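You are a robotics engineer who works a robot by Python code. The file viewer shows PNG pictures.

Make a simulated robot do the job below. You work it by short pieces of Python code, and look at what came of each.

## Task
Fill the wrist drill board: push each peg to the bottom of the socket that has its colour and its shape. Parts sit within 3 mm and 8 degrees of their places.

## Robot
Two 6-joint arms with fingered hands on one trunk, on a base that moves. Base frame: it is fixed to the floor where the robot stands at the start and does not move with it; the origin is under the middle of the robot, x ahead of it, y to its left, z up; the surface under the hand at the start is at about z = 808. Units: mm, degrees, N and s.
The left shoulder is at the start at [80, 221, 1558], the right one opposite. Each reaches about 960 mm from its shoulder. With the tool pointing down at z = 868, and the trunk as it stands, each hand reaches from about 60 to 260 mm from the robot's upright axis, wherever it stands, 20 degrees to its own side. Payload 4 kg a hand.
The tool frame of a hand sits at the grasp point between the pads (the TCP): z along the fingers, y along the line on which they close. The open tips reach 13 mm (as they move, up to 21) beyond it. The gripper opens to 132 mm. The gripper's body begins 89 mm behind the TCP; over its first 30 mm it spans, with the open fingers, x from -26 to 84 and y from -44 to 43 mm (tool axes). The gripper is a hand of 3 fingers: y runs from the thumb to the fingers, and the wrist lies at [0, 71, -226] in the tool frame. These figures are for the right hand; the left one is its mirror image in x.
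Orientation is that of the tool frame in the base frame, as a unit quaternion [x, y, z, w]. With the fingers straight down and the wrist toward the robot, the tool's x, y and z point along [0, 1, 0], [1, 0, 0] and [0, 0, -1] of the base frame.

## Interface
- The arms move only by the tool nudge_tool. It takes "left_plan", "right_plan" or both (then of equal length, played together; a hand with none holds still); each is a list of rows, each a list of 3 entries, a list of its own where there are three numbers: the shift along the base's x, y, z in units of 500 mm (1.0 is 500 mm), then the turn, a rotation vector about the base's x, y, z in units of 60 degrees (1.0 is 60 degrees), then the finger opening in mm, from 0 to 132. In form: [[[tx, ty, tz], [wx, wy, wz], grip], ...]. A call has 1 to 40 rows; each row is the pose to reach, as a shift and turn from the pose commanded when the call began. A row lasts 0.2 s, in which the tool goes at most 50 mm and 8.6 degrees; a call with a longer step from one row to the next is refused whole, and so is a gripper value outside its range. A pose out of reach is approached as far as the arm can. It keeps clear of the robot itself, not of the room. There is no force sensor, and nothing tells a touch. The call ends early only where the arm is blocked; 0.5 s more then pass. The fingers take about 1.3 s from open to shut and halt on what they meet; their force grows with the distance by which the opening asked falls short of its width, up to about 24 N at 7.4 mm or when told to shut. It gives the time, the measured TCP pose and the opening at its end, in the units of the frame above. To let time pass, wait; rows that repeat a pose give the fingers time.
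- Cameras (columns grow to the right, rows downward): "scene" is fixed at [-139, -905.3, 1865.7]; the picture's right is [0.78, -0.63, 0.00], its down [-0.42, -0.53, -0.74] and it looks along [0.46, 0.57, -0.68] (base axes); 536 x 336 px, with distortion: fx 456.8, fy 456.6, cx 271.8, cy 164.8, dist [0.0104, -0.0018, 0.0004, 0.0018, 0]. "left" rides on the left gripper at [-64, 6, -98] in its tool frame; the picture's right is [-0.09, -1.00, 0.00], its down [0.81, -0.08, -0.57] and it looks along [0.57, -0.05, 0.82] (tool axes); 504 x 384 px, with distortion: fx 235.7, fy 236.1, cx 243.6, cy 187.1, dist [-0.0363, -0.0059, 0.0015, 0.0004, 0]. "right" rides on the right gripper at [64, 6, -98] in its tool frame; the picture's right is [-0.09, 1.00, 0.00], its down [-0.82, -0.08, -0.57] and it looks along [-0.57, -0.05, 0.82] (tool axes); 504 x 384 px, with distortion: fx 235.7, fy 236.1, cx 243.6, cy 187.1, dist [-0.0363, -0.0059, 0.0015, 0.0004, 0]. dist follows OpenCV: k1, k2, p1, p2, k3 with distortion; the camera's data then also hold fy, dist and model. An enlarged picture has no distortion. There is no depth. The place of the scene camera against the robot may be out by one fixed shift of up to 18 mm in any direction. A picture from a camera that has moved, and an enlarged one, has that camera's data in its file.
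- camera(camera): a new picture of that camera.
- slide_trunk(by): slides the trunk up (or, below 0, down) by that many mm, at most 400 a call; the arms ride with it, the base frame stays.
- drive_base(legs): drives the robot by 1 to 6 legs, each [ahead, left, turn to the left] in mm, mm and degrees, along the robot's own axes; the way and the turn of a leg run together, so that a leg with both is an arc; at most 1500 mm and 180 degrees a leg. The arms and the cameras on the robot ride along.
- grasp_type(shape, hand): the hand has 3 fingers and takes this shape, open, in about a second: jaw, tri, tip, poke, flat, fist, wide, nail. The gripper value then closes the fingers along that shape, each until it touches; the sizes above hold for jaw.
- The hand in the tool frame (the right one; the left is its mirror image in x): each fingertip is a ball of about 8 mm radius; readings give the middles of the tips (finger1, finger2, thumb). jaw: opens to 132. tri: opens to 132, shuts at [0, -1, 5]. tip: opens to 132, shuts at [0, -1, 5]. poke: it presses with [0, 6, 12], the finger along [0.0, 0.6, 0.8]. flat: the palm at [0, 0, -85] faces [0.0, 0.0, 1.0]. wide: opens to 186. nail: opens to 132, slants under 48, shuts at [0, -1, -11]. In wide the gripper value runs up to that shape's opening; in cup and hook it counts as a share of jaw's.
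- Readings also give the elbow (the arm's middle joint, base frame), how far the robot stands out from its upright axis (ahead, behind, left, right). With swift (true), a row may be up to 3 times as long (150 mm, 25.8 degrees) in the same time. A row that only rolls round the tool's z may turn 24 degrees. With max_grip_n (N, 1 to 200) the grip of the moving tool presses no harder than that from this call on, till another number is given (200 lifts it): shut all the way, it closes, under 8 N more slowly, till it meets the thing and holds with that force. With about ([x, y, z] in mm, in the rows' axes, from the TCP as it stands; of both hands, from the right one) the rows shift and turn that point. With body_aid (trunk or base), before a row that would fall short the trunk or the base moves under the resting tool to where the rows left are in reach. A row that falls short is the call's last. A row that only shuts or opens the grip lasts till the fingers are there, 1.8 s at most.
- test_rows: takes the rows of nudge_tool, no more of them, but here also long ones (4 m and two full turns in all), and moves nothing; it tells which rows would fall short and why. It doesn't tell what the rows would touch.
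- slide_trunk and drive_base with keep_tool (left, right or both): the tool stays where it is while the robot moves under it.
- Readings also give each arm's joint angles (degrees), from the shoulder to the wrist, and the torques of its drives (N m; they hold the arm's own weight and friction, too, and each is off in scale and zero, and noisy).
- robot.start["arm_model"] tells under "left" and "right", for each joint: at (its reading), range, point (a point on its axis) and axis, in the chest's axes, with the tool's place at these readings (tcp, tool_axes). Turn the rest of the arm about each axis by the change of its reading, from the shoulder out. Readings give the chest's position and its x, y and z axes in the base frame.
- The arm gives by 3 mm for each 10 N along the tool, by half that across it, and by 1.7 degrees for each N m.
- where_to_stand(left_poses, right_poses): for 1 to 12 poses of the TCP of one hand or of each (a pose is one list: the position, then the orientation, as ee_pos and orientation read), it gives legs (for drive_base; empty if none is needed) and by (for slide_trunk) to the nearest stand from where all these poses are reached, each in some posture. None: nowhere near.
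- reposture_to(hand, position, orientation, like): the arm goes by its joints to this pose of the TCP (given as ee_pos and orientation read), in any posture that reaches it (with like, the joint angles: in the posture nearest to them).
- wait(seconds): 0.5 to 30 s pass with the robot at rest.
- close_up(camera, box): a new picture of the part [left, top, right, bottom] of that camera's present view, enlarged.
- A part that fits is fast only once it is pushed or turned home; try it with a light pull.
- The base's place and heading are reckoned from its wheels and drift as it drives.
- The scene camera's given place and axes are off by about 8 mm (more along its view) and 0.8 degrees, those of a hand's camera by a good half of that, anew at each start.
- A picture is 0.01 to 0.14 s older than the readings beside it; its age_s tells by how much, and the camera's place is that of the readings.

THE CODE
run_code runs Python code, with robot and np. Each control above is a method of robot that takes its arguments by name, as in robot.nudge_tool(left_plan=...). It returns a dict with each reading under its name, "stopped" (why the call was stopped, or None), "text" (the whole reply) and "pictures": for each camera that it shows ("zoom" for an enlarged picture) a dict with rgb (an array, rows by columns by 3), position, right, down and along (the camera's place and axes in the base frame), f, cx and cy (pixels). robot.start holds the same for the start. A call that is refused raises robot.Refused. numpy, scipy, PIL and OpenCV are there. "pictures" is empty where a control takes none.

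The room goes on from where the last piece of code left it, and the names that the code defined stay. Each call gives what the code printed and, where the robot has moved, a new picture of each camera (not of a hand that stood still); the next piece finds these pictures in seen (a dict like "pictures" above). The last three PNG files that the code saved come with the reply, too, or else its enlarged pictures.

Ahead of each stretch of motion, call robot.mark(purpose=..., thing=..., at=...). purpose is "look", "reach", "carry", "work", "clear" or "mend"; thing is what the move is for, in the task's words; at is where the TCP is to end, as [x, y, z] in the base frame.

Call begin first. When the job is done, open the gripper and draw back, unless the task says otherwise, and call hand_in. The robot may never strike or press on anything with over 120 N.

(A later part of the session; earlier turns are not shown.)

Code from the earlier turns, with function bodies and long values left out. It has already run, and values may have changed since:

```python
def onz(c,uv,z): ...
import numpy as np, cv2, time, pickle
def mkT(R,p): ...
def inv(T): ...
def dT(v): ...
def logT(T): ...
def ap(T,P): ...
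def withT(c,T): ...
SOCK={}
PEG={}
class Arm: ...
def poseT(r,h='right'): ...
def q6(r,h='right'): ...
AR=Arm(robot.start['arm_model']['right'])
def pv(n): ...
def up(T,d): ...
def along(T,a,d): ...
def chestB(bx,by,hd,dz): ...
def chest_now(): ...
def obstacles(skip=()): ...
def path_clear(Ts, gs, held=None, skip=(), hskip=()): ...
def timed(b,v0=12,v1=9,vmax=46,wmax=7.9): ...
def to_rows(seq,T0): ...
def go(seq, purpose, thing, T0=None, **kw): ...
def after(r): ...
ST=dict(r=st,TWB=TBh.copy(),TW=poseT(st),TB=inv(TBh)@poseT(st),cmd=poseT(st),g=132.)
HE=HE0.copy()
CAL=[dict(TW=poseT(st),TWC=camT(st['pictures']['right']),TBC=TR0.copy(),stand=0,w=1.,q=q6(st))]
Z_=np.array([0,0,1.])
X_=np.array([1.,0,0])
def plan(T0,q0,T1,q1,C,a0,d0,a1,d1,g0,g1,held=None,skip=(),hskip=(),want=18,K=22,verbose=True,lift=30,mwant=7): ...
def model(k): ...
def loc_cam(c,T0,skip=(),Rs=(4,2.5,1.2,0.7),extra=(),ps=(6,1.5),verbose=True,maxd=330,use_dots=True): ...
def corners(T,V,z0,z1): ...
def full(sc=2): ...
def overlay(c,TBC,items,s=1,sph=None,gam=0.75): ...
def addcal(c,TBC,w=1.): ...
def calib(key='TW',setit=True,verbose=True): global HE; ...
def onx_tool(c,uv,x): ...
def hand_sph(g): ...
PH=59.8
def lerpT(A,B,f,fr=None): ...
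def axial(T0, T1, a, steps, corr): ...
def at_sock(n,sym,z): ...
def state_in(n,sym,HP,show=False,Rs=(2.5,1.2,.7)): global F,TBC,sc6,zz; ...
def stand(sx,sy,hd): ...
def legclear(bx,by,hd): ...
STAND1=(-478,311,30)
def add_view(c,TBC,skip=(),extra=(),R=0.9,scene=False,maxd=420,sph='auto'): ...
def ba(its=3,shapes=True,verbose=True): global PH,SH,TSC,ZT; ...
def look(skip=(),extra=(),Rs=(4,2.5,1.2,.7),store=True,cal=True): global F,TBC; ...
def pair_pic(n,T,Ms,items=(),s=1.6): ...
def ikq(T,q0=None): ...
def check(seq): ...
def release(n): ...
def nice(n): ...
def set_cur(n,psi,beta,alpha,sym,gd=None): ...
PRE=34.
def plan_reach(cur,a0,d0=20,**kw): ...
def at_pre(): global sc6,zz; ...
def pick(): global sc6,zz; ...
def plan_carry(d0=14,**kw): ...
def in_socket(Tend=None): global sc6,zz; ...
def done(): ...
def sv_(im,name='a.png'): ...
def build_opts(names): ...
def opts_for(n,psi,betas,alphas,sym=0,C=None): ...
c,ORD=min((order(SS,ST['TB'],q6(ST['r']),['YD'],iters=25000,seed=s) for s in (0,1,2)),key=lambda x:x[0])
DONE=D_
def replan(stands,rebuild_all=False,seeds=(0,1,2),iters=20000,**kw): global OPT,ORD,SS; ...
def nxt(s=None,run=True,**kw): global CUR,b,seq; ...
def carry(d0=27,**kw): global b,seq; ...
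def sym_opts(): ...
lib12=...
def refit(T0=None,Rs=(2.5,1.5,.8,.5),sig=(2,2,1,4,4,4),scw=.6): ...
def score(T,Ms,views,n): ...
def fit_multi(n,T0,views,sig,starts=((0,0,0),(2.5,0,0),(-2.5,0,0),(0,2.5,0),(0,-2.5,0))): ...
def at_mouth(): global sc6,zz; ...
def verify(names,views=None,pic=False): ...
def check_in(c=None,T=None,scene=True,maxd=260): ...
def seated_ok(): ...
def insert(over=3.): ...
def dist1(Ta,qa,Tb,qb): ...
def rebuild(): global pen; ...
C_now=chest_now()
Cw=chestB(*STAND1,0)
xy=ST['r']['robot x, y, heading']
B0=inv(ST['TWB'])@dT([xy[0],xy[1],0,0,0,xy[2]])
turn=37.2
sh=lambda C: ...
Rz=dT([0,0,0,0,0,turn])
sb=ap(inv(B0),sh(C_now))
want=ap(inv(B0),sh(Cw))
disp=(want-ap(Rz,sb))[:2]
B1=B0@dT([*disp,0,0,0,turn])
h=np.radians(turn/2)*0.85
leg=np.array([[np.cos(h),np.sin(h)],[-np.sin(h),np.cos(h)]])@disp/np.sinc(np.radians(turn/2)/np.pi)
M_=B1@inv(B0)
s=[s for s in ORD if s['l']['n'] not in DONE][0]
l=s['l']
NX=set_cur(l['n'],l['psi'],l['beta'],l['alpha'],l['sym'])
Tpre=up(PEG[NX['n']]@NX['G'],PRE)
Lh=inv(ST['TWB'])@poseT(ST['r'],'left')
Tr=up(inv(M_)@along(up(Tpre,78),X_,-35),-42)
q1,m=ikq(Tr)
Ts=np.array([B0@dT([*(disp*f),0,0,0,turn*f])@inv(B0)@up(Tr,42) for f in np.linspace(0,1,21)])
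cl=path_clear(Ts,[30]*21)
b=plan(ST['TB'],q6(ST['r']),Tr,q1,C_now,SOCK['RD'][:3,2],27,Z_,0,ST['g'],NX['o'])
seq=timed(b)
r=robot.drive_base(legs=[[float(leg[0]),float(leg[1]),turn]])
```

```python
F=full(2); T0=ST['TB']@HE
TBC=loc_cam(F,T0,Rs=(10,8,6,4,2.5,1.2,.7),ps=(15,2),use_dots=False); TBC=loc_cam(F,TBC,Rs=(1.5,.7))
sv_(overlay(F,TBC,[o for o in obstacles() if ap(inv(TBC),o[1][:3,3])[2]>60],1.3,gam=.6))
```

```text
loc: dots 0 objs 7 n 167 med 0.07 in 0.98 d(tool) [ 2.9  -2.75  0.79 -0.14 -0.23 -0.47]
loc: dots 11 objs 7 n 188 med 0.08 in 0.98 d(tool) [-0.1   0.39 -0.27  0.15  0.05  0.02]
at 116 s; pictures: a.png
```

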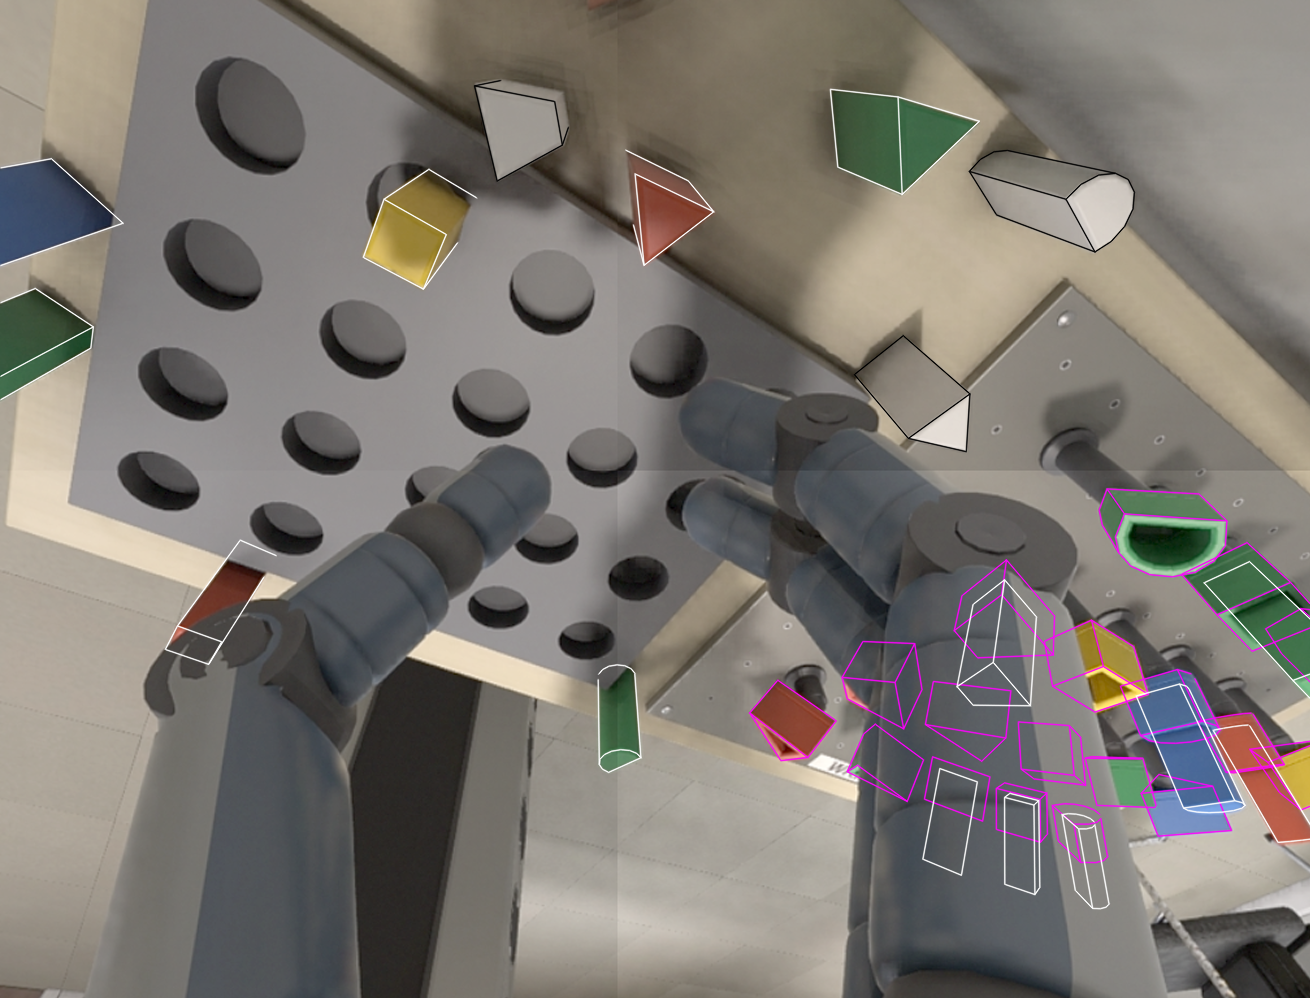

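```python
ST['stand']=1; ST['TB']=TBC@inv(HE); v=add_view(F,TBC); addcal(F,TBC); v['cal']=len(CAL)-1; ba(2,False); calib(); TBC=v['T']; ST['TB']=TBC@inv(HE)
print('table back edge',onz(withT(F,TBC),np.array([(905,3),(1150,240),(1305,392)])/1.3,-7.7)[:,0],'shoulder',sh(chest_now()))
replan([chest_now()],True)
```

```text
BA med 0.068 ZT -7.42 PH 60.09 SH 28.85 {'sq': [18.87], 'tri': [26.61], 'trap': [23.71, 10.75, 20.84], 'D': [12.39, 4.26]} {'sq': [27.93], 'tri': [42.36], 'trap': [36.02, 17.47, 29.96], 'D': [12.32, 4.24, 4.6]}
TW HE [ 5.35  4.84 -0.55  0.21 -0.1   0.16] TWB [ 613.32 -251.24  808.72    0.07   -0.05    6.62] rms [0.54 0.62 0.56 0.09 0.07 0.08]
table back edge [194.6  195.95 196.63] shoulder [-293.48  155.79  852.31]
{}
19391.17714666789
Rtri st 0 psi 90 b 0 a -4 sym 0 m 20 [  6  17  57  35 -86  69] [-34 -31  98 -13 -84  91] env 14 26 [] []
Rsq st 0 psi 90 b 0 a -4 sym 0 m 11 [-30  -2  81  32 -96  64] [ 77 -20 104   4 -93 -33] env 18 57 [] []
Gtri st 0 psi 210 b -10 a -4 sym 240 m 14 [  1  21  51 -33 -91 -41] [ 58 -44 108  17 -57  17] env 15 34 [] []
Ysq st 0 psi 0 b 0 a -4 sym 0 m 26 [ -5   9  70  34 -61 112] [ 45 -18 105  24 -81  62] env 19 76 [] []
Gtrap st 0 psi 90 b -10 a -4 sym 0 m 6 [-24  13  63  35 -56 131] [  87   -6   91    2 -103  -43] env 16 57 [] []
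GD st 0 psi 0 b 10 a -4 sym 0 m 6 [  19  -28  102   26 -100   28] [   4   10   67  -66  -90 -102] env 20 47 [] []
Wsq st 0 psi 180 b 0 a -4 sym 0 m 7 [-13  27  41 -39 -60 -95] [  78   29   48   14  -62 -164] env 18 30 [] []
Ytri st 0 psi 210 b -10 a -4 sym 0 m 7 [-17  34  30 -43 -56 -74] [  93   15   63   29  -61 -165] env 22 68 [] []
Rtrap st 0 psi 270 b 0 a -4 sym 0 m 26 [ -8  31  36 -38 -73 -74] [ -2 -25 103  -8 -83  72] env 12 47 ['Wsq'] []
Wtrap st 0 psi 90 b 0 a -4 sym 0 m 23 [  1  22  51  36 -82  71] [  46    2   90  -33  -74 -106] env 14 8 ['Rtri', 'Ysq'] []
WD st 0 psi 180 b -15 a -4 sym 0 m 12 [  7  16  58 -37 -86 -44] [ 74  33  37  49 -96  86] env 7 9 ['Gtri'] []
Wtri st 0 psi 330 b 0 a -4 sym 0 m 25 [ 23   2  77  36 -70  99] [ 61 -36 107  50 -54  47] env 19 64 [] []
Btri st 0 psi 330 b 10 a -9 sym 240 m 4 [-28  13  64  16 -47 130] [100  11  67  36 -67 162] env 18 57 [] []
at 116 s; pictures: none, as the robot has not moved
```

```python
l=ORD[0]['l']; CUR=set_cur(l['n'],l['psi'],l['beta'],l['alpha'],l['sym'])
b,seq=plan_reach(CUR,Z_,0,lift=0); assert check(seq)
go(seq,'reach',nice(CUR['n'])); sv_(at_pre()); print(CUR['w'],CUR['o'])
```

```text
plan L 86 (direct 85) rot 1 (direct 1) margin 12 minJ6 92 reach 0.0 low [(15.8, 'env', 80), (21.5, 'pRtri', 80), (26.1, 'pWtrap', 80)] ends [(14.1, 'env'), (15.0, 'pRtri'), (20.5, 'pWtrap')] q1 [  5.77  15.12  66.4   34.64 -91.52  73.09]
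t 117.3 lag(tool) [ 2.   -1.02  0.91 -0.28 -0.33  0.25] open 25.8 q [  5.7  15.2  66.4  34.6 -91.5  73.4] chest z 1557.2
loc: dots 8 objs 8 n 209 med 0.10 in 0.95 d(tool) [-0.81  1.08 -1.01  0.22  0.08 -0.04]
peg Rtri n [52, 51] med 0.04 moved [ 0.02  0.13  0.    0.   -0.   -0.25] sd [0.06 0.03 0.17]
tool vs target [ 1.23 -0.1  -0.14 -0.08 -0.15 -0.19]
clear [(7.9, 'pWtrap'), (12.2, 'pYsq'), (14.1, 'env')]
10.240000000000002 26.24
at 117 s; pictures: scene, right, a.png
```

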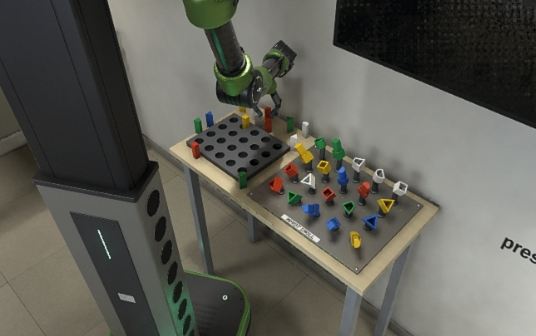

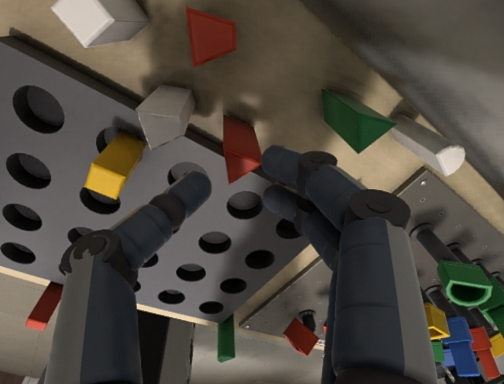

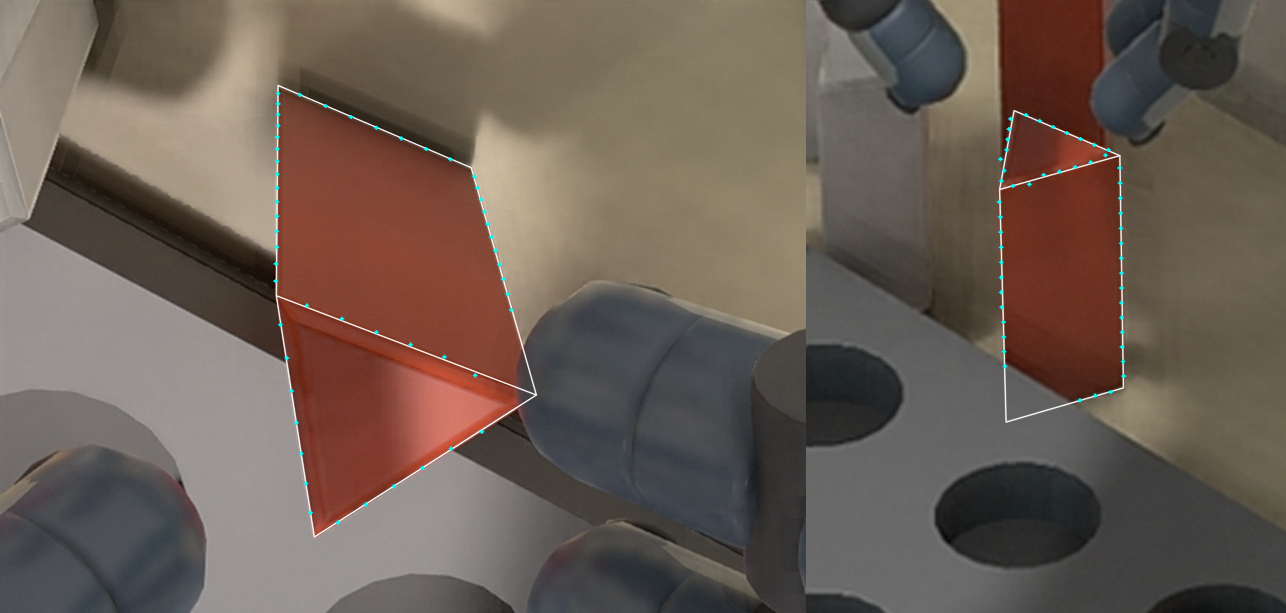

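```python
sv_(pick(10))
```

```text
t 119.6 lag(tool) [ 0.76  1.04  0.51 -0.16 -0.03 -0.03] open 4.8 q [  5.9  16.8  58.   34.8 -85.8  69.2] chest z 1557.2
[[12.4, 10.0, 4.9], [-11.1, 9.3, 6.6], [-0.4, -14.3, 3.4]] w 10.2
loc: dots 6 objs 7 n 149 med 0.07 in 0.97 d(tool) [-0.24 -0.52  0.21  0.01 -0.01  0.07]
tool vs target [-0.67  0.49  0.8  -0.09  0.22 -0.17]
peg Rtri n [45, 41] med 0.03 moved [ 0.14 -0.91  0.13  0.22  0.37 -1.3 ] sd [0.07 0.04 0.09 0.1  0.12 0.2 ]
in hand [ 0.45 -1.47 -0.99 -0.13  0.05  1.49]
at 120 s; pictures: scene, right, a.png
```

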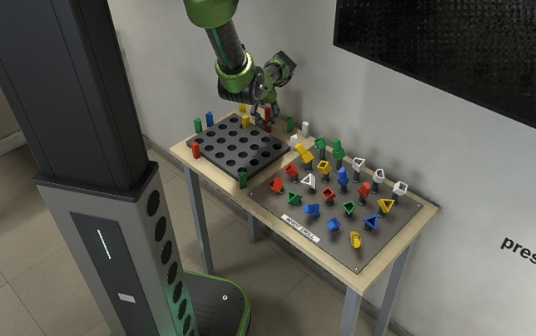

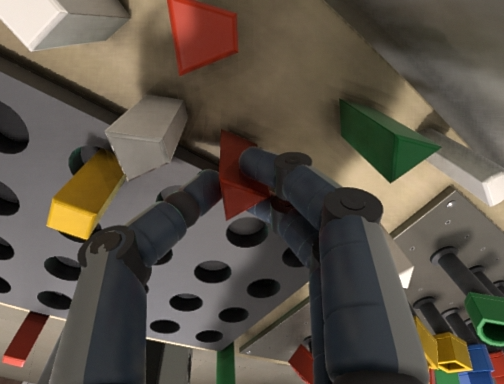

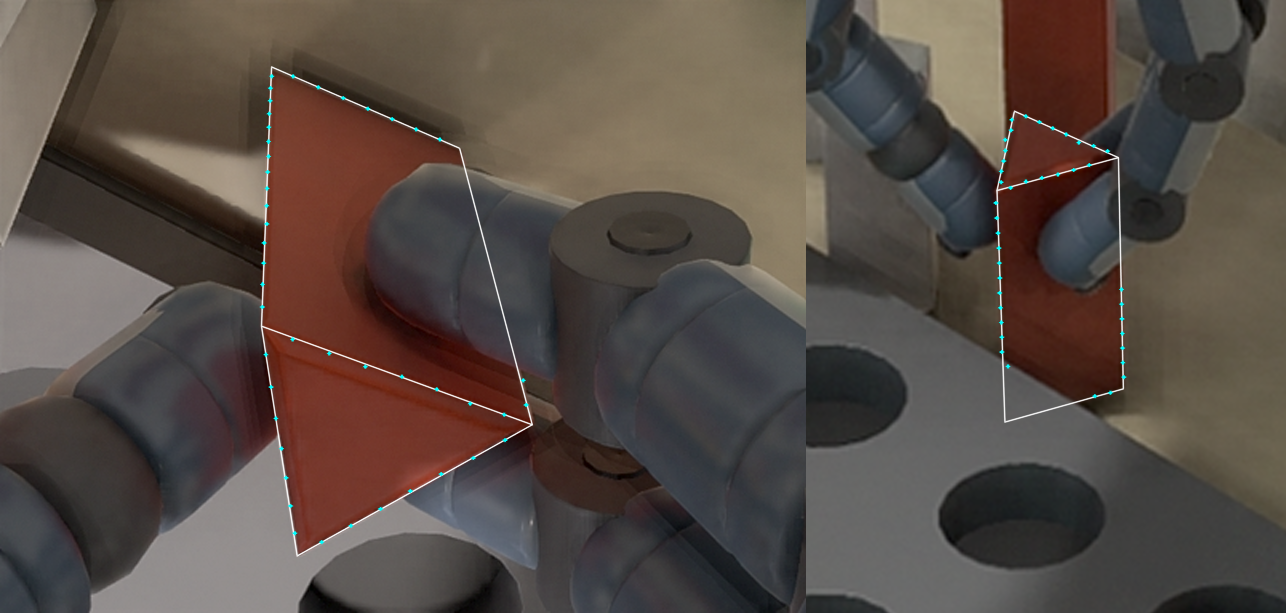

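```python
sym_opts(); im=carry()
if im is not None: sv_(im); print(ST['r']['right_fingertips']); check_in()
```

```text
0 [25. 31.] [-43. -32. 102. -10. -90.  97.] (12, 'sRtri')
120 [-18. -10.] [ -59.  -21.   82.  -44. -133.  -10.] (-2, 'pGD')
240 [25. 32.] [ -77.  -33.   95.  -59.  -90. -118.] (12, 'sRtri')
margins 25 31
plan L 365 (direct 323) rot 61 (direct 61) margin 17 minJ6 86 reach 0.0 low [(16.0, 'henv', 12), (18.5, 'hsRtri', 88), (21.3, 'pGD', 79)] ends [(-1.4, 'henv'), (9.0, 'hsRtri'), (10.8, 'pWtrap')] q1 [-42.9  -31.64 102.47 -10.49 -90.02  97.34]
12 rows ok
t 122.7 lag(tool) [ 1.49  1.08 -0.7  -0.03 -0.02  0.1 ] open 4.5 q [-42.8 -31.5 102.5 -10.5 -90.2  97.2] chest z 1556.8
loc: dots 9 objs 8 n 218 med 0.11 in 0.88 d(tool) [-0.94 -0.23  0.55 -0.09 -0.07  0.12]
peg Rtri n [45, 39] med 0.04 moved [ 0.01 -0.   -0.02 -0.    0.02 -0.  ] sd [0.08 0.04 0.11 0.1  0.13 0.18]
scores [49, 47, 23, 23, 22, 16] moved [ 0.38  1.7   0.13 -1.94 -0.27  0.6 ]
peg in socket [ 0.4   0.95 10.41 -2.06 -0.4   0.46]
[[12.4, 10.0, 4.9], [-11.1, 9.3, 6.6], [0.8, -11.9, 3.8]]
  in: Ytrap score 38 [  0.2    0.29 -22.63   0.01   0.21  -0.01]
at 123 s; pictures: scene, right, a.png
```

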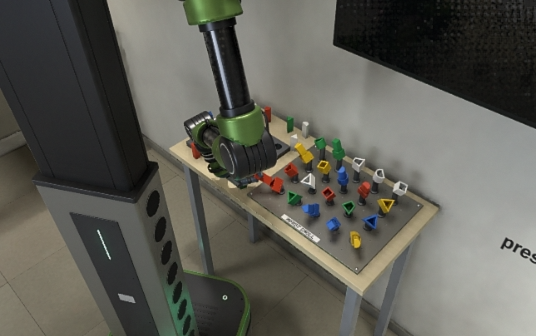

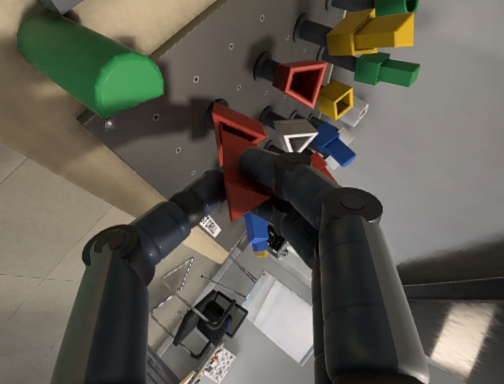

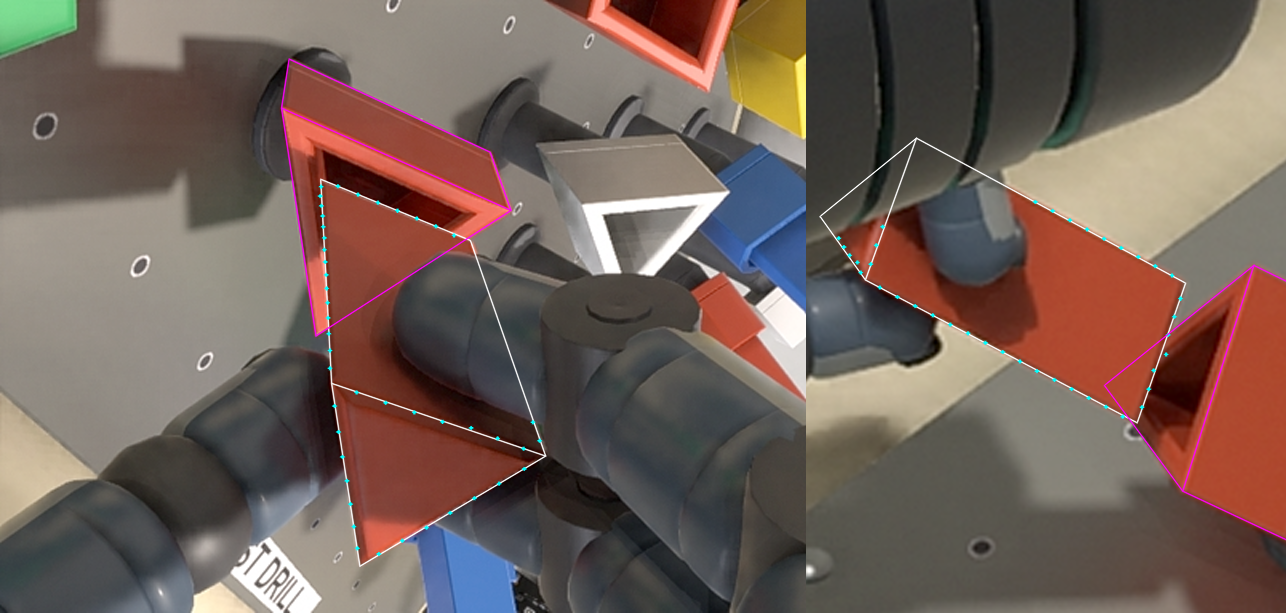

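```python
sv_(insert()); print(ST['r']['right_fingertips'])
```

```text
t 124.6 lag(tool) [ 0.5   2.51 -1.92  0.16 -0.18  0.02] open 5.6 q [-35.1 -31.   97.  -14.8 -83.5  91.6] chest z 1557.7
dtq [ 0.09 -0.57 -0.28 -1.26 -0.71  0.32 -0.07] give [-0.99  1.43 -1.22]
loc: dots 6 objs 10 n 199 med 0.11 in 0.86 d(tool) [-0.16 -1.7   0.12 -0.02 -0.03  0.08]
tool vs target [-0.27 -0.09 -1.6   0.24 -0.11 -0.12]
peg Rtri n [32, 31] med 0.04 moved [-0.38 -0.02  1.27  0.42 -0.05  0.13] sd [0.25 0.08 0.09 0.18 0.55 0.25]
PEG IN SOCKET [  0.02  -0.25 -23.16   0.18  -0.18   0.24]
[[12.0, 9.0, 5.0], [-12.2, 9.3, 4.6], [-0.4, -12.8, 2.7]]
at 125 s; pictures: scene, right, a.png
```

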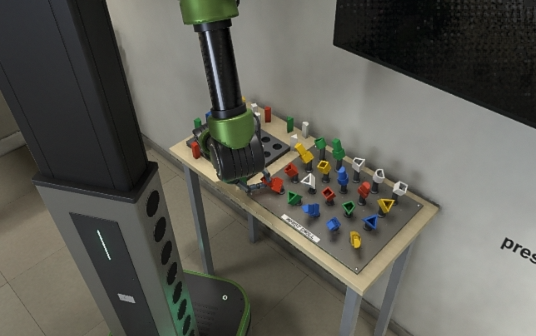

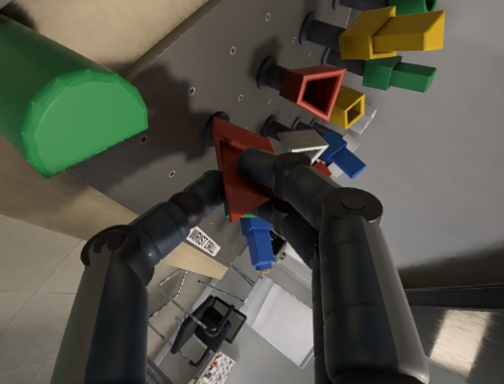

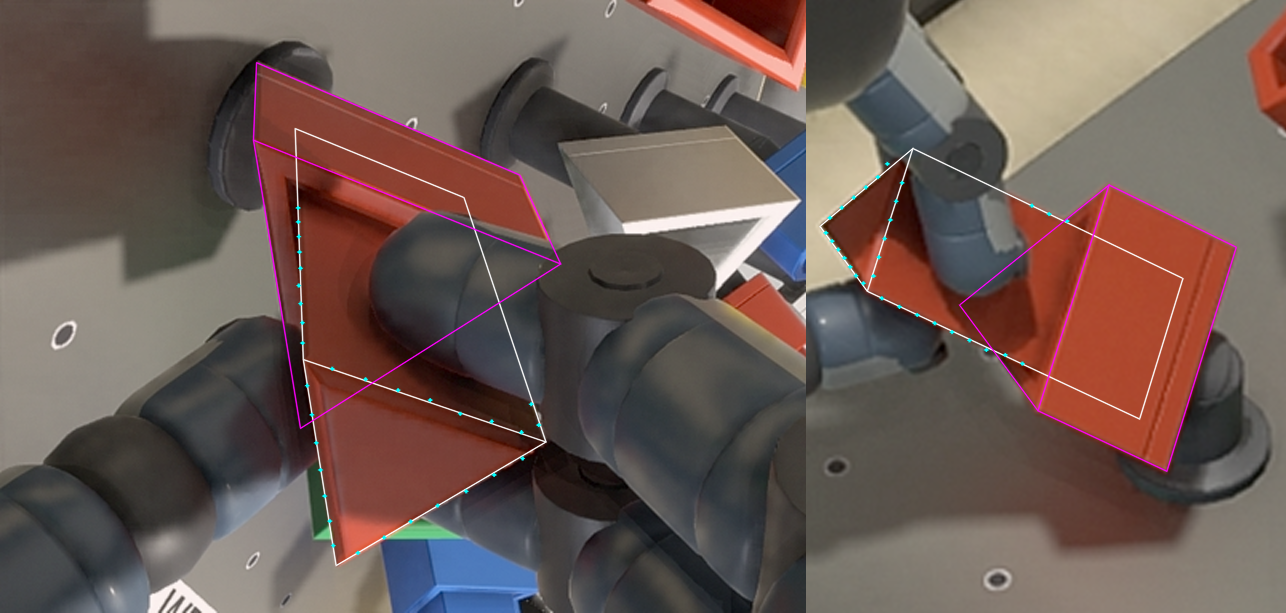

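```python
def rel_clear():
    cl=path_clear(np.array([ST['TB'],along(ST['TB'],SOCK[CUR['n']][:3,2],15)]),[min(CUR['o']+6,40)]*2,skip=('p'+CUR['n'],)); c=sorted((round(float(d.min())),k) for k,d in cl.items())[:3]; print('release room',c); return c[0][0]>3
assert rel_clear()
done(); im=nxt()
if im is not None: sv_(im)
```

```text
release room [(14, 'sRtri'), (22, 'env'), (31, 'pGD')]
t 125.8 lag(tool) [ 0.21  0.85  0.6   0.19 -0.19 -0.17] open 34.9 q [-34.7 -30.9  96.8 -14.9 -83.3  91.3] chest z 1557.6
plan L 331 (direct 305) rot 54 (direct 54) margin 13 minJ6 83 reach 0.0 low [(15.1, 'iRtri', 12), (17.3, 'pGD', 27), (19.6, 'pRsq', 88)] ends [(5.2, 'iRtri'), (12.0, 'sRtri'), (12.9, 'pRsq')] q1 [ -29.63   -2.83   88.56   32.87 -100.45   67.04]
Rsq 11 rows ok
t 128.7 lag(tool) [ 0.44  2.25  0.76  0.19 -0.3   0.04] open 28.3 q [ -29.8   -3.    88.4   32.9 -100.1   67.2] chest z 1556.9
loc: dots 4 objs 1 n 40 med 0.03 in 0.95 d(tool) [ 0.28 -1.81  0.17  0.01  0.06  0.08]
peg Rsq n [55, 71] med 0.06 moved [ 0.06  0.07  0.   -0.    0.    0.33] sd [0.07 0.04 0.29]
tool vs target [ 0.81 -0.7   1.2  -0.   -0.08  0.67]
clear [(18.1, 'env')]
at 129 s; pictures: scene, right, a.png
```

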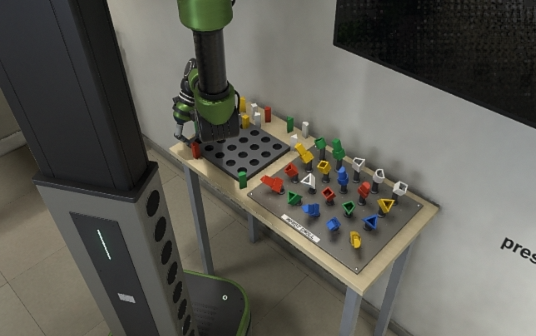

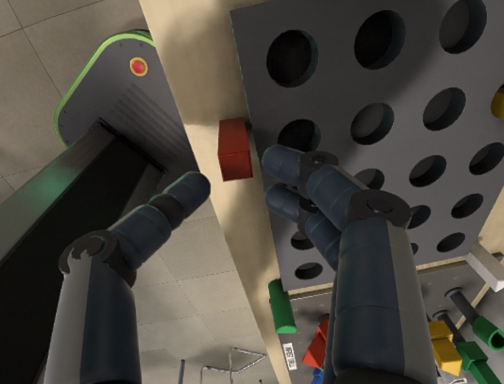

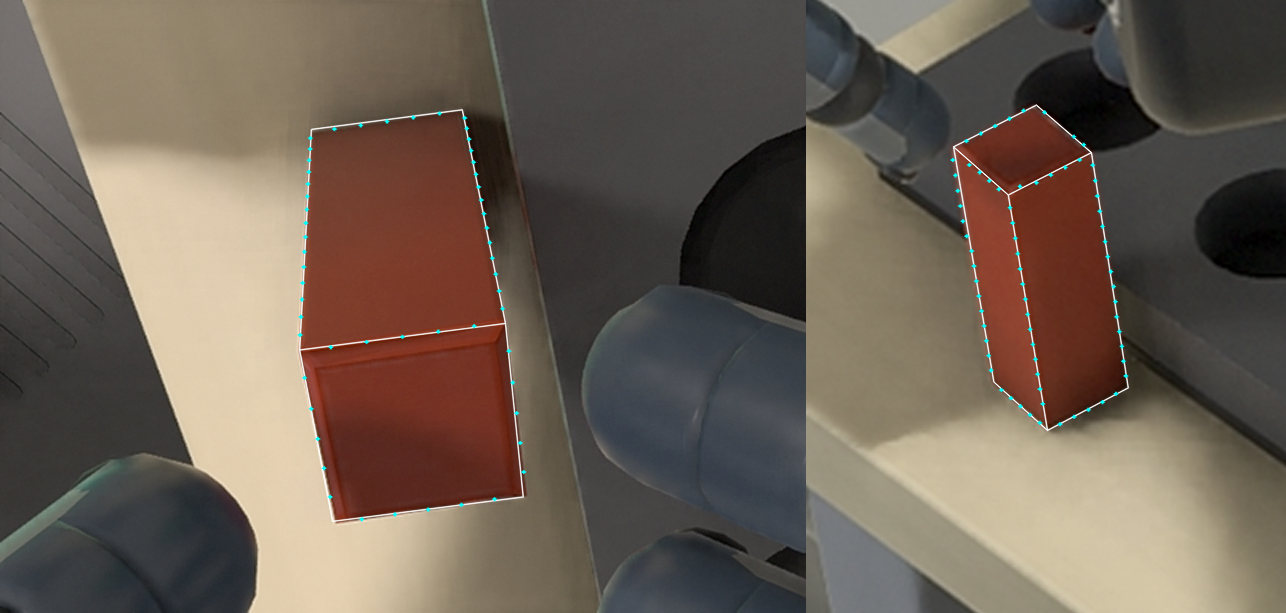

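```python
lib12=lib12.replace("n=CUR['n']; Tg=CUR['T']@CUR['G']; lat=","n=CUR['n']; Tg=CUR['T']@CUR['G']@dT([.9,0,0,0,0,0]); lat=")
open('lib12.py','w').write(lib12);exec(lib12[lib12.index('def pick('):lib12.index('GAP=9.')])
def pick_carry(F_=8,**kw):
    i1=pick(F_); v=logT(CUR['HP']@CUR['G'])
    if np.abs(v[3:]).max()<9 and np.abs(v[:3]).max()<4.5 and ST['r']['right_opening']>2.5:
        im=carry(**kw)
        if im is not None: sv_(np.vstack([i1,im])); print(ST['r']['right_fingertips']); check_in(); return
    sv_(i1); print('HALT after pick')
pick_carry(7)
```

```text
t 131.3 lag(tool) [ 0.88  1.64  0.46 -0.06 -0.11 -0.17] open 16.9 q [-29.8  -1.6  81.5  32.1 -95.7  63.4] chest z 1556.9
[[11.9, 14.2, 5.0], [-11.8, 15.9, 4.8], [-0.4, -15.1, 3.0]] w 18.4
loc: dots 0 objs 1 n 34 med 0.06 in 0.91 d(tool) [-0.08 -0.16 -0.48  0.32  0.18  0.24]
tool vs target [ 0.46  0.4   0.04  0.01  0.03 -0.21]
peg Rsq n [49, 66] med 0.05 moved [ 0.56  0.44  0.43 -1.35 -0.62 -1.63] sd [0.1  0.05 0.1  0.09 0.24 0.34]
in hand [-1.7   0.56 -0.4   1.34 -0.76  1.8 ]
margins 20 25
plan L 523 (direct 486) rot 39 (direct 34) margin 15 minJ6 94 reach 0.0 low [(15.9, 'hsRtri', 63), (16.6, 'henv', 12), (18.2, 'hiRtri', 61)] ends [(-1.3, 'henv'), (9.0, 'hsRsq'), (17.1, 'env')] q1 [ 80.82 -23.6  110.14   4.17 -94.92 -38.51]
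right hand would fall short: row 8, 9, 10, 11, 12, 13, 14, 15, 16 (row 8: the arm would meet the robot's body; short by 18.0 mm and 1.0 degrees; another posture of the arm reaches the last pose; with body_aid the robot looks for a place from which the rows are in reach)
16 rows NOT RUN
HALT after pick
at 131 s; pictures: scene, right, a.png
```

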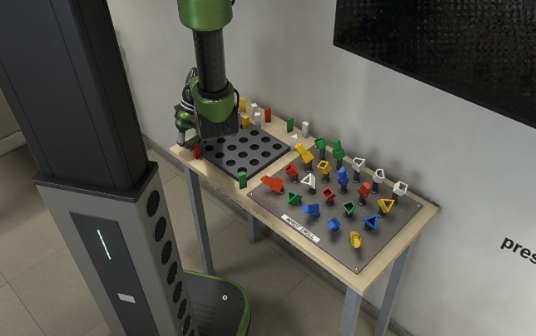

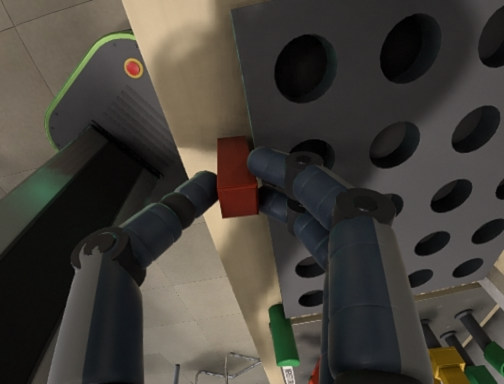

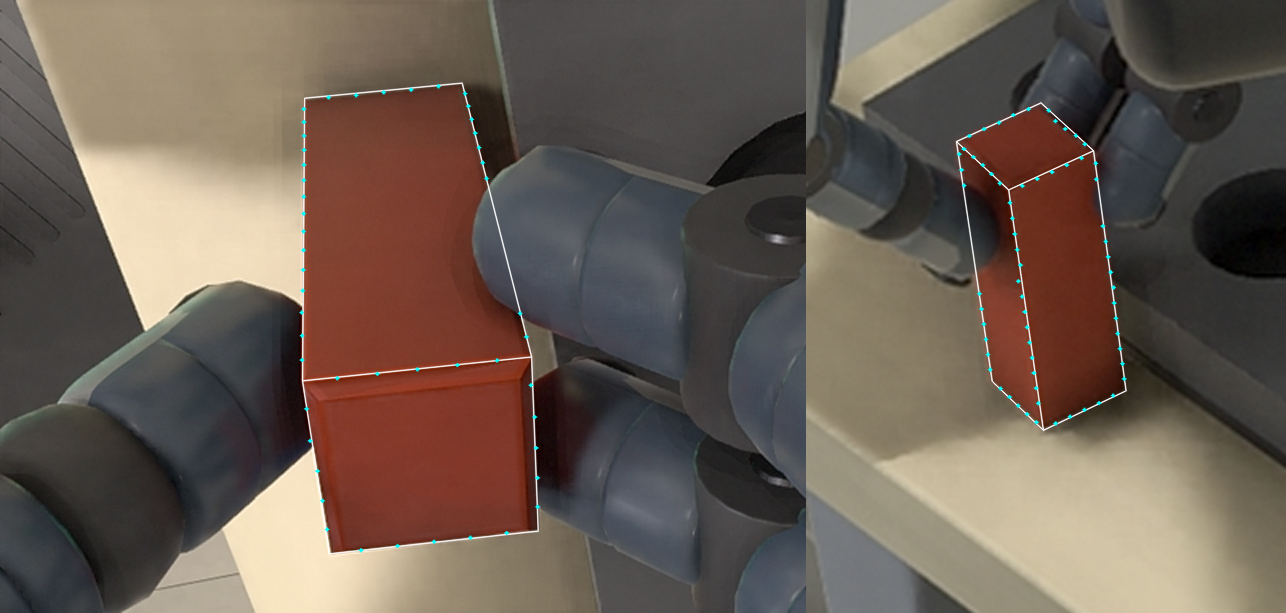

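```python
import re
def rows_q(Q):
    C=chest_now(); R,p,_,_=AR.fk(np.array(Q)); return to_rows([(C@mkT(R[i],p[i]),0) for i in range(len(Q))],ST['TB'])
q0=q6(ST['r']); LIM={}
for j1 in (-80,-60,-40,-20,0,15,30,45,60,75,90,102):
    qa=np.array([j1,10,95,0,-80,60.]); pre=[q0+(qa-q0)*f for f in np.linspace(0,1,11)[1:]]; j2s=np.arange(8,-52,-2.)
    Q=pre+[np.array([j1,j2,100,0,-80,60.]) for j2 in j2s]
    tx=robot.test_rows(right_plan=rows_q(Q))['text'].split('\n')[0]; m=re.search(r'\(row (\d+): ([^;]*);',tx)
    LIM[j1]=None if m is None else Q[int(m.group(1))-1][1]; print(j1,LIM[j1],m and m.group(2), m and AR.fk(Q[int(m.group(1))-1])[2][0,2])
```

```text
-80 None None None
-60 None None None
-40 None None None
-20 None None None
0 None None None
15 -40.0 the arm would meet the robot's body [-128.49 -167.52 -312.13]
30 -26.0 the arm would meet the robot's body [ -36.43 -157.2  -353.86]
45 -26.0 the arm would meet the robot's body [ -15.73 -130.23 -353.76]
60 -30.0 the arm would meet the robot's body [  -0.95  -88.45 -343.72]
75 -46.0 the arm would meet the robot's body [  13.2    12.66 -287.63]
90 -48.0 the arm would meet the robot's body [  76.17   30.84 -278.75]
102 None None None
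at 131 s; pictures: scene
```

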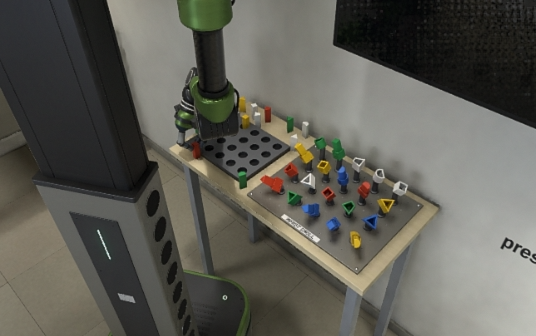

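```python
for j1 in (5,10,20,25,37,52,65,70):
    qa=np.array([j1,10,95,0,-80,60.]); pre=[q0+(qa-q0)*f for f in np.linspace(0,1,11)[1:]]; j2s=np.arange(-8,-52,-1.5)
    Q=pre+[np.array([j1,j2,100,0,-80,60.]) for j2 in j2s]
    tx=robot.test_rows(right_plan=rows_q(Q))['text'].split('\n')[0]; m=re.search(r'\(row (\d+): ([^;]*);',tx)
    LIM[j1]=None if m is None else Q[int(m.group(1))-1][1]
J1S=np.array(sorted(LIM));J2S=np.array([-55 if LIM[j] is None else LIM[j]+1.5 for j in J1S]);print(dict(zip(J1S.tolist(),J2S.tolist())))
gj=np.arange(-110,111.);gl=np.interp(gj,J1S,J2S); gl=np.max([np.roll(gl,k)-0.6*abs(k) for k in range(-40,41)],0)
def margin2(s,q):
    m=np.minimum(q-s.rg[:,0],s.rg[:,1]-q); m[...,1]=np.minimum(m[...,1],q[...,1]-np.interp(q[...,0],gj,gl)+3); return m
Arm.margin=margin2
sym_opts()
b,seq=plan_carry(d0=27);print(len(seq),check(seq))
for i in range(0,98,8): print(b['Ts'][i,:3,3],b['q'][i])
```

```text
{-80: -55.0, -60: -55.0, -40: -55.0, -20: -55.0, 0: -55.0, 5: -47.0, 10: -47.0, 15: -38.5, 20: -26.0, 25: -24.5, 30: -24.5, 37: -26.0, 45: -24.5, 52: -24.5, 60: -28.5, 65: -33.5, 70: -41.0, 75: -44.5, 90: -46.5, 102: -55.0}
0 [20. 21.] [ 81. -24. 110.   4. -95. -39.] (8, 'iBtrap')
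90 [8. 9.] [  75.  -33.  112.  -15.  -43. -103.] (11, 'sRsq')
180 [10. 16.] [ 97. -31. 106.  70. -55.  97.] (4, 'sBtrap')
270 [11. 15.] [  96.  -22.  104.   48. -101.   29.] (11, 'sRsq')
margins 20 21
plan L 555 (direct 486) rot 52 (direct 34) margin 4 minJ6 95 reach 0.0 low [(17.4, 'henv', 12), (17.5, 'hsRtrap', 61), (19.6, 'hiYtrap', 62)] ends [(-1.3, 'henv'), (9.0, 'hsRsq'), (17.1, 'env')] q1 [ 80.82 -23.6  110.14   4.17 -94.92 -38.51]
16 True
[-166.43  469.77   43.72] [-29.8  -1.6  81.5  32.1 -95.7  63.4]
[-166.43  469.77   70.73] [-29.82  -2.67  87.29  32.44 -99.68  65.95]
[-149.32  436.69   89.57] [ -25.42   -8.83   97.03   30.11 -100.69   63.01]
[-126.34  393.27   98.53] [ -18.09  -15.    104.15   27.1  -100.23   56.07]
[-101.38  346.59  104.69] [  -7.84  -19.7   108.78   24.32 -100.47   46.07]
[-75.81 298.36 109.93] [   5.21  -22.04  111.13   21.86 -102.7    33.51]
[-51.74 248.14 115.04] [  20.17  -22.06  111.66   19.6  -106.56   18.88]
[-37.29 194.2  122.53] [  37.16  -22.45  112.27   17.93 -108.48    0.83]
[-38.91 138.37 135.73] [  55.5   -23.76  113.85   16.73 -108.66  -18.73]
[-53.28  90.67 140.47] [  67.02  -25.92  115.97   12.7  -105.27  -29.35]
[-67.29  47.99 135.56] [  74.63  -26.54  116.01    8.22 -101.1   -34.88]
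[-75.72  10.77 122.79] [ 79.96 -25.08 113.29   4.99 -97.46 -38.24]
[-73.98  -2.96 110.24] [ 80.93 -23.67 110.33   4.15 -95.04 -38.6 ]
at 131 s; pictures: scene
```

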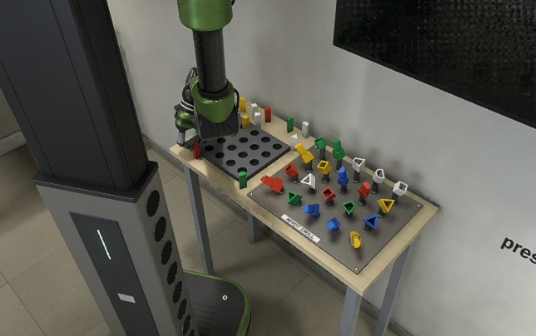

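```python
go(seq,'carry',nice(CUR['n'])); sv_(at_mouth()); print(ST['r']['right_fingertips']); _=check_in()
```

```text
t 135.2 lag(tool) [-0.35  0.61  0.4  -0.15  0.05 -0.06] open 16.7 q [ 80.8 -23.7 110.2   4.2 -95.  -38.6] chest z 1557.0
loc: dots 19 objs 17 n 358 med 0.07 in 0.94 d(tool) [ 1.4  -0.77 -0.07  0.05 -0.04  0.09]
peg Rsq n [49, 38] med 0.07 moved [ 0.01 -0.   -0.03  0.02 -0.   -0.02] sd [0.1  0.06 0.15 0.11 0.15 0.37]
scores [40, 40, 40, 40, 40, 40] moved [ 0.28  0.13 -0.67 -0.29  0.06 -0.74]
peg in socket [ 0.04 -0.05  9.36  0.03  0.23 -0.86]
[[11.9, 14.2, 5.0], [-11.6, 14.6, 5.7], [-0.4, -15.1, 3.0]]
  in: Bsq score 25 [  0.04  -0.85 -21.75  -1.89   0.23   0.06]
  in: BD score 40 [ -0.04   0.23 -22.85   0.33   0.13  -0.04]
at 135 s; pictures: scene, right, a.png
```

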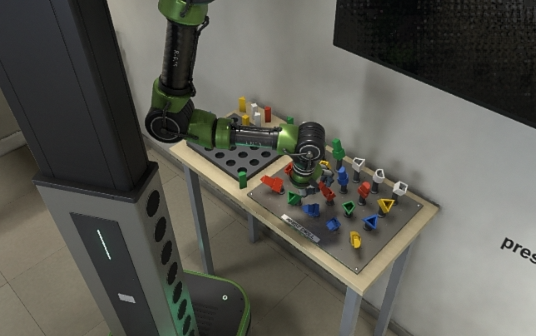

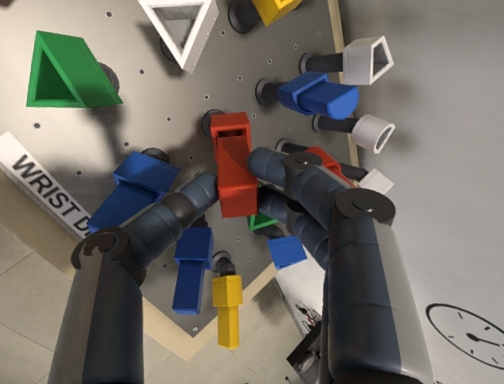

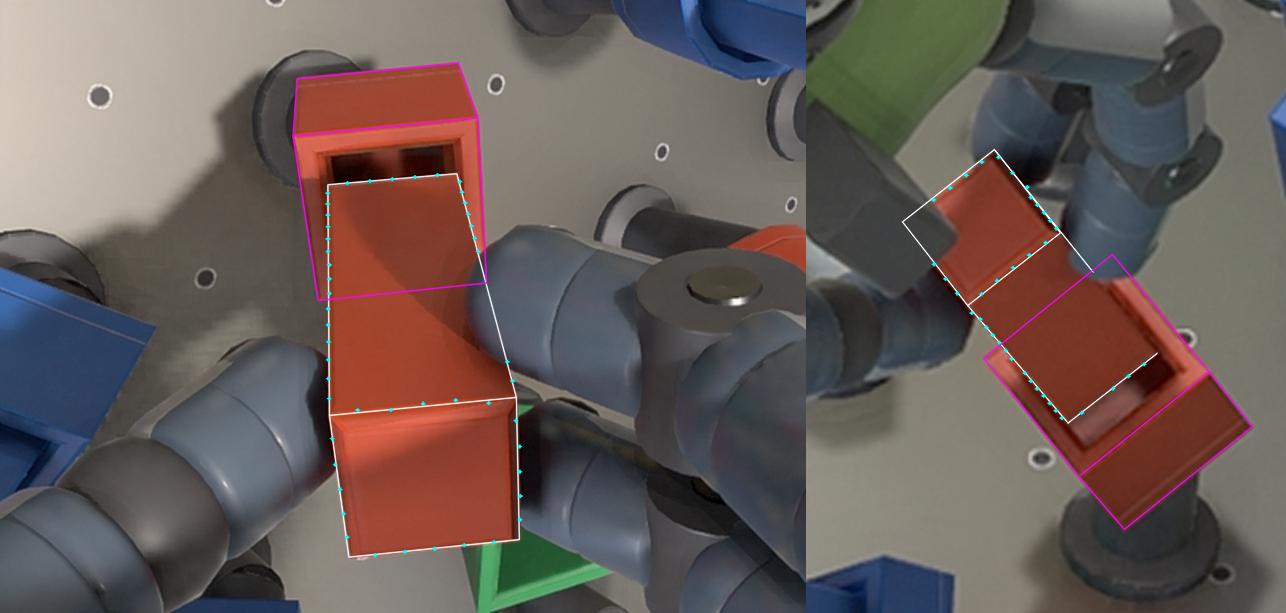

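```python
def in_pics(o_,s=1.0): return np.hstack([overlay(z_,TBC,[('p'+n_,T_,pv(n_),0,PH,M_[0]),('s'+n_,*model('s'+n_))],s) for n_,z_,T_,M_ in o_])
im=insert(); o_=check_in(maxd=340); sv_(im)
if o_: sv_(in_pics(o_[:4]),'b.png')
```

```text
t 137.3 lag(tool) [ 1.15  1.51 -0.04 -0.19 -0.35 -0.13] open 17.1 q [ 76.9 -21.1 103.6   4.  -90.1 -35.5] chest z 1557.4
dtq [ 0.05  2.53 -0.07 -1.37 -0.01  0.17  0.1 ] give [ 1.49  0.89 -0.44]
loc: dots 17 objs 16 n 314 med 0.07 in 0.96 d(tool) [-0.54 -1.56 -1.31  0.06  0.07  0.03]
tool vs target [-0.46  0.12 -1.67 -0.02 -0.28 -0.13]
peg Rsq n [32, 28] med 0.07 moved [ 0.58  0.09  1.   -0.61 -1.01 -0.54] sd [0.51 0.09 0.19 0.21 0.98 0.42]
PEG IN SOCKET [  1.84  -0.21 -23.31  -0.57  -1.3   -0.44]
  in: YD score 29 [ -0.92  -0.04 -22.55   1.36   2.27   0.17]
  in: Bsq score 24 [  0.03  -0.5  -21.89  -1.69   0.22   0.74]
  in: BD score 38 [ -0.05   0.21 -22.91   0.3    0.14   0.02]
at 137 s; pictures: scene, right, a.png, b.png
```

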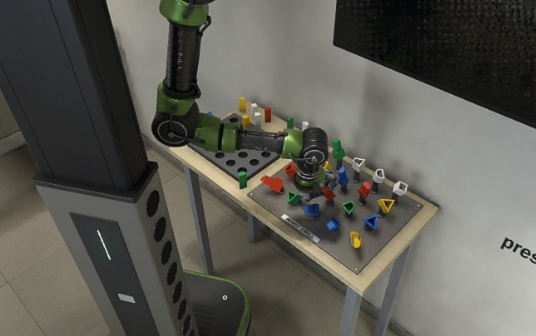

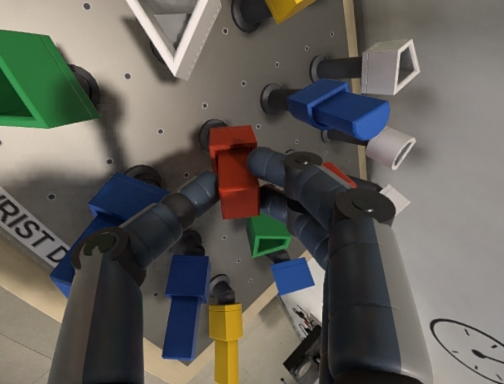

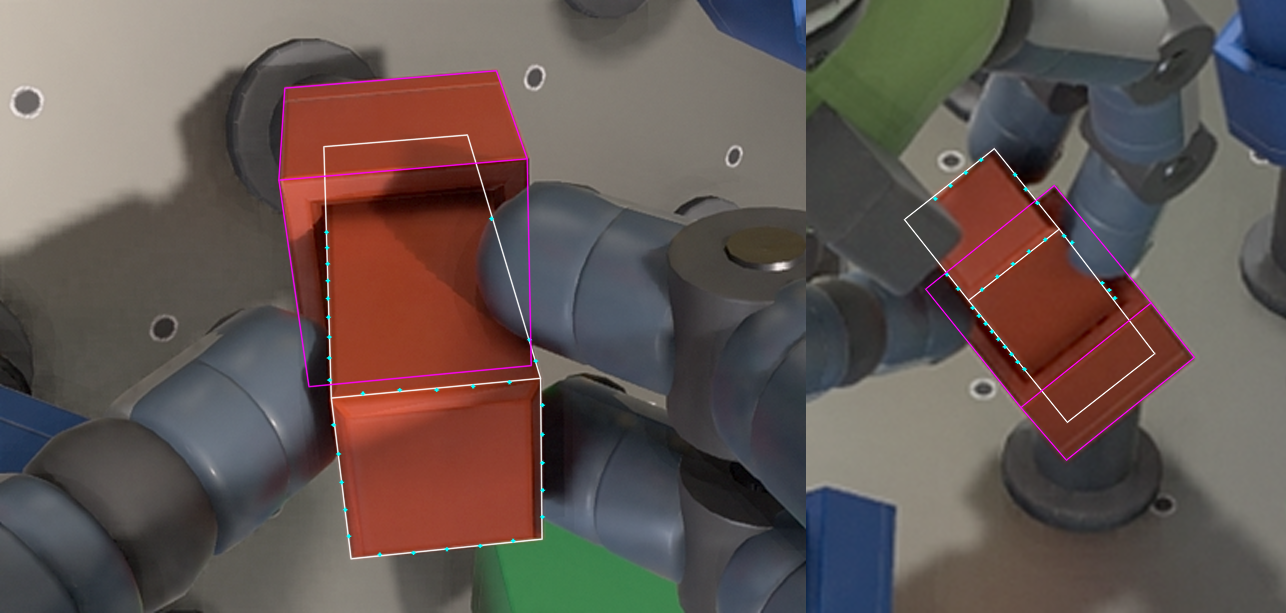

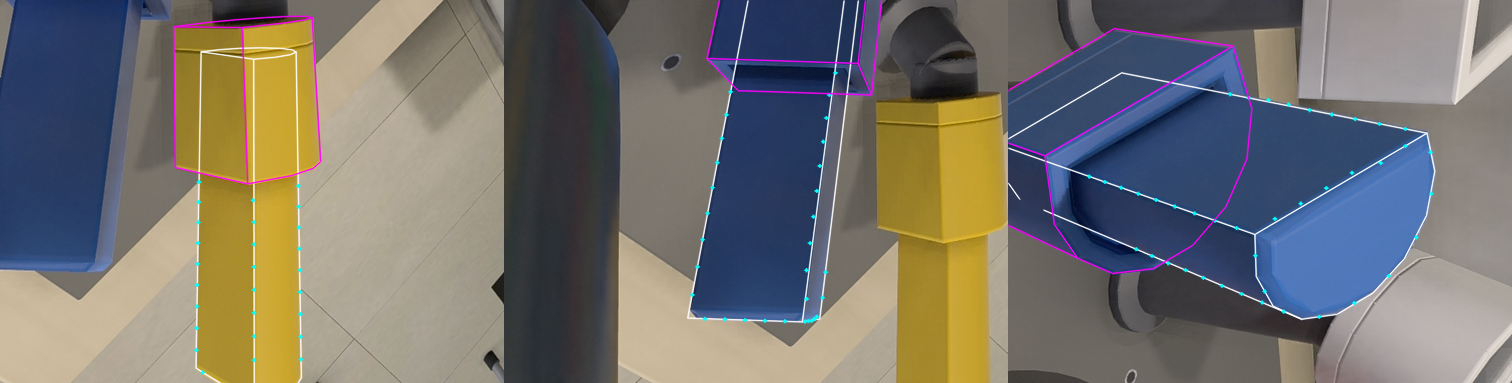

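```python
assert rel_clear()
done(); calib(); replan([chest_now()],True)
```

```text
release room [(7, 'iBtrap'), (8, 'sBtrap'), (13, 'sRsq')]
t 138.6 lag(tool) [ 0.21  1.12  1.14 -0.1  -0.46 -0.08] open 33.1 q [ 76.7 -21.  103.3   4.  -89.9 -35.3] chest z 1556.2
TW HE [ 5.44  4.84 -0.23  0.22 -0.11  0.15] TWB [ 614.   -251.03  808.58    0.03   -0.02    6.66] rms [0.64 0.68 0.57 0.09 0.07 0.07]
{'Gtri': 0}
Traceback (most recent call last):
  File "code97", line 2, in <module>
    done(); calib(); replan([chest_now()],True)
                     ~~~~~~^^^^^^^^^^^^^^^^^^^^
  File "code58", line 10, in replan
    c,ORD=min((order(SS,ST['TB'],q6(ST['r']),list(DONE),iters=iters,seed=s,**kw) for s in seeds),key=lambda x:x[0]);print(c);show_order(ORD)
          ~~~^^^^^^^^^^^^^^^^^^^^^^^^^^^^^^^^^^^^^^^^^^^^^^^^^^^^^^^^^^^^^^^^^^^^^^^^^^^^^^^^^^^^^^^^^^^^^^^^^^^^^^
  File "code58", line 10, in <genexpr>
    c,ORD=min((order(SS,ST['TB'],q6(ST['r']),list(DONE),iters=iters,seed=s,**kw) for s in seeds),key=lambda x:x[0]);print(c);show_order(ORD)
               ~~~~~^^^^^^^^^^^^^^^^^^^^^^^^^^^^^^^^^^^^^^^^^^^^^^^^^^^^^^^^^^^^
IndexError: too many indices for array: array is 1-dimensional, but 3 were indexed
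at 139 s; pictures: scene, right
```

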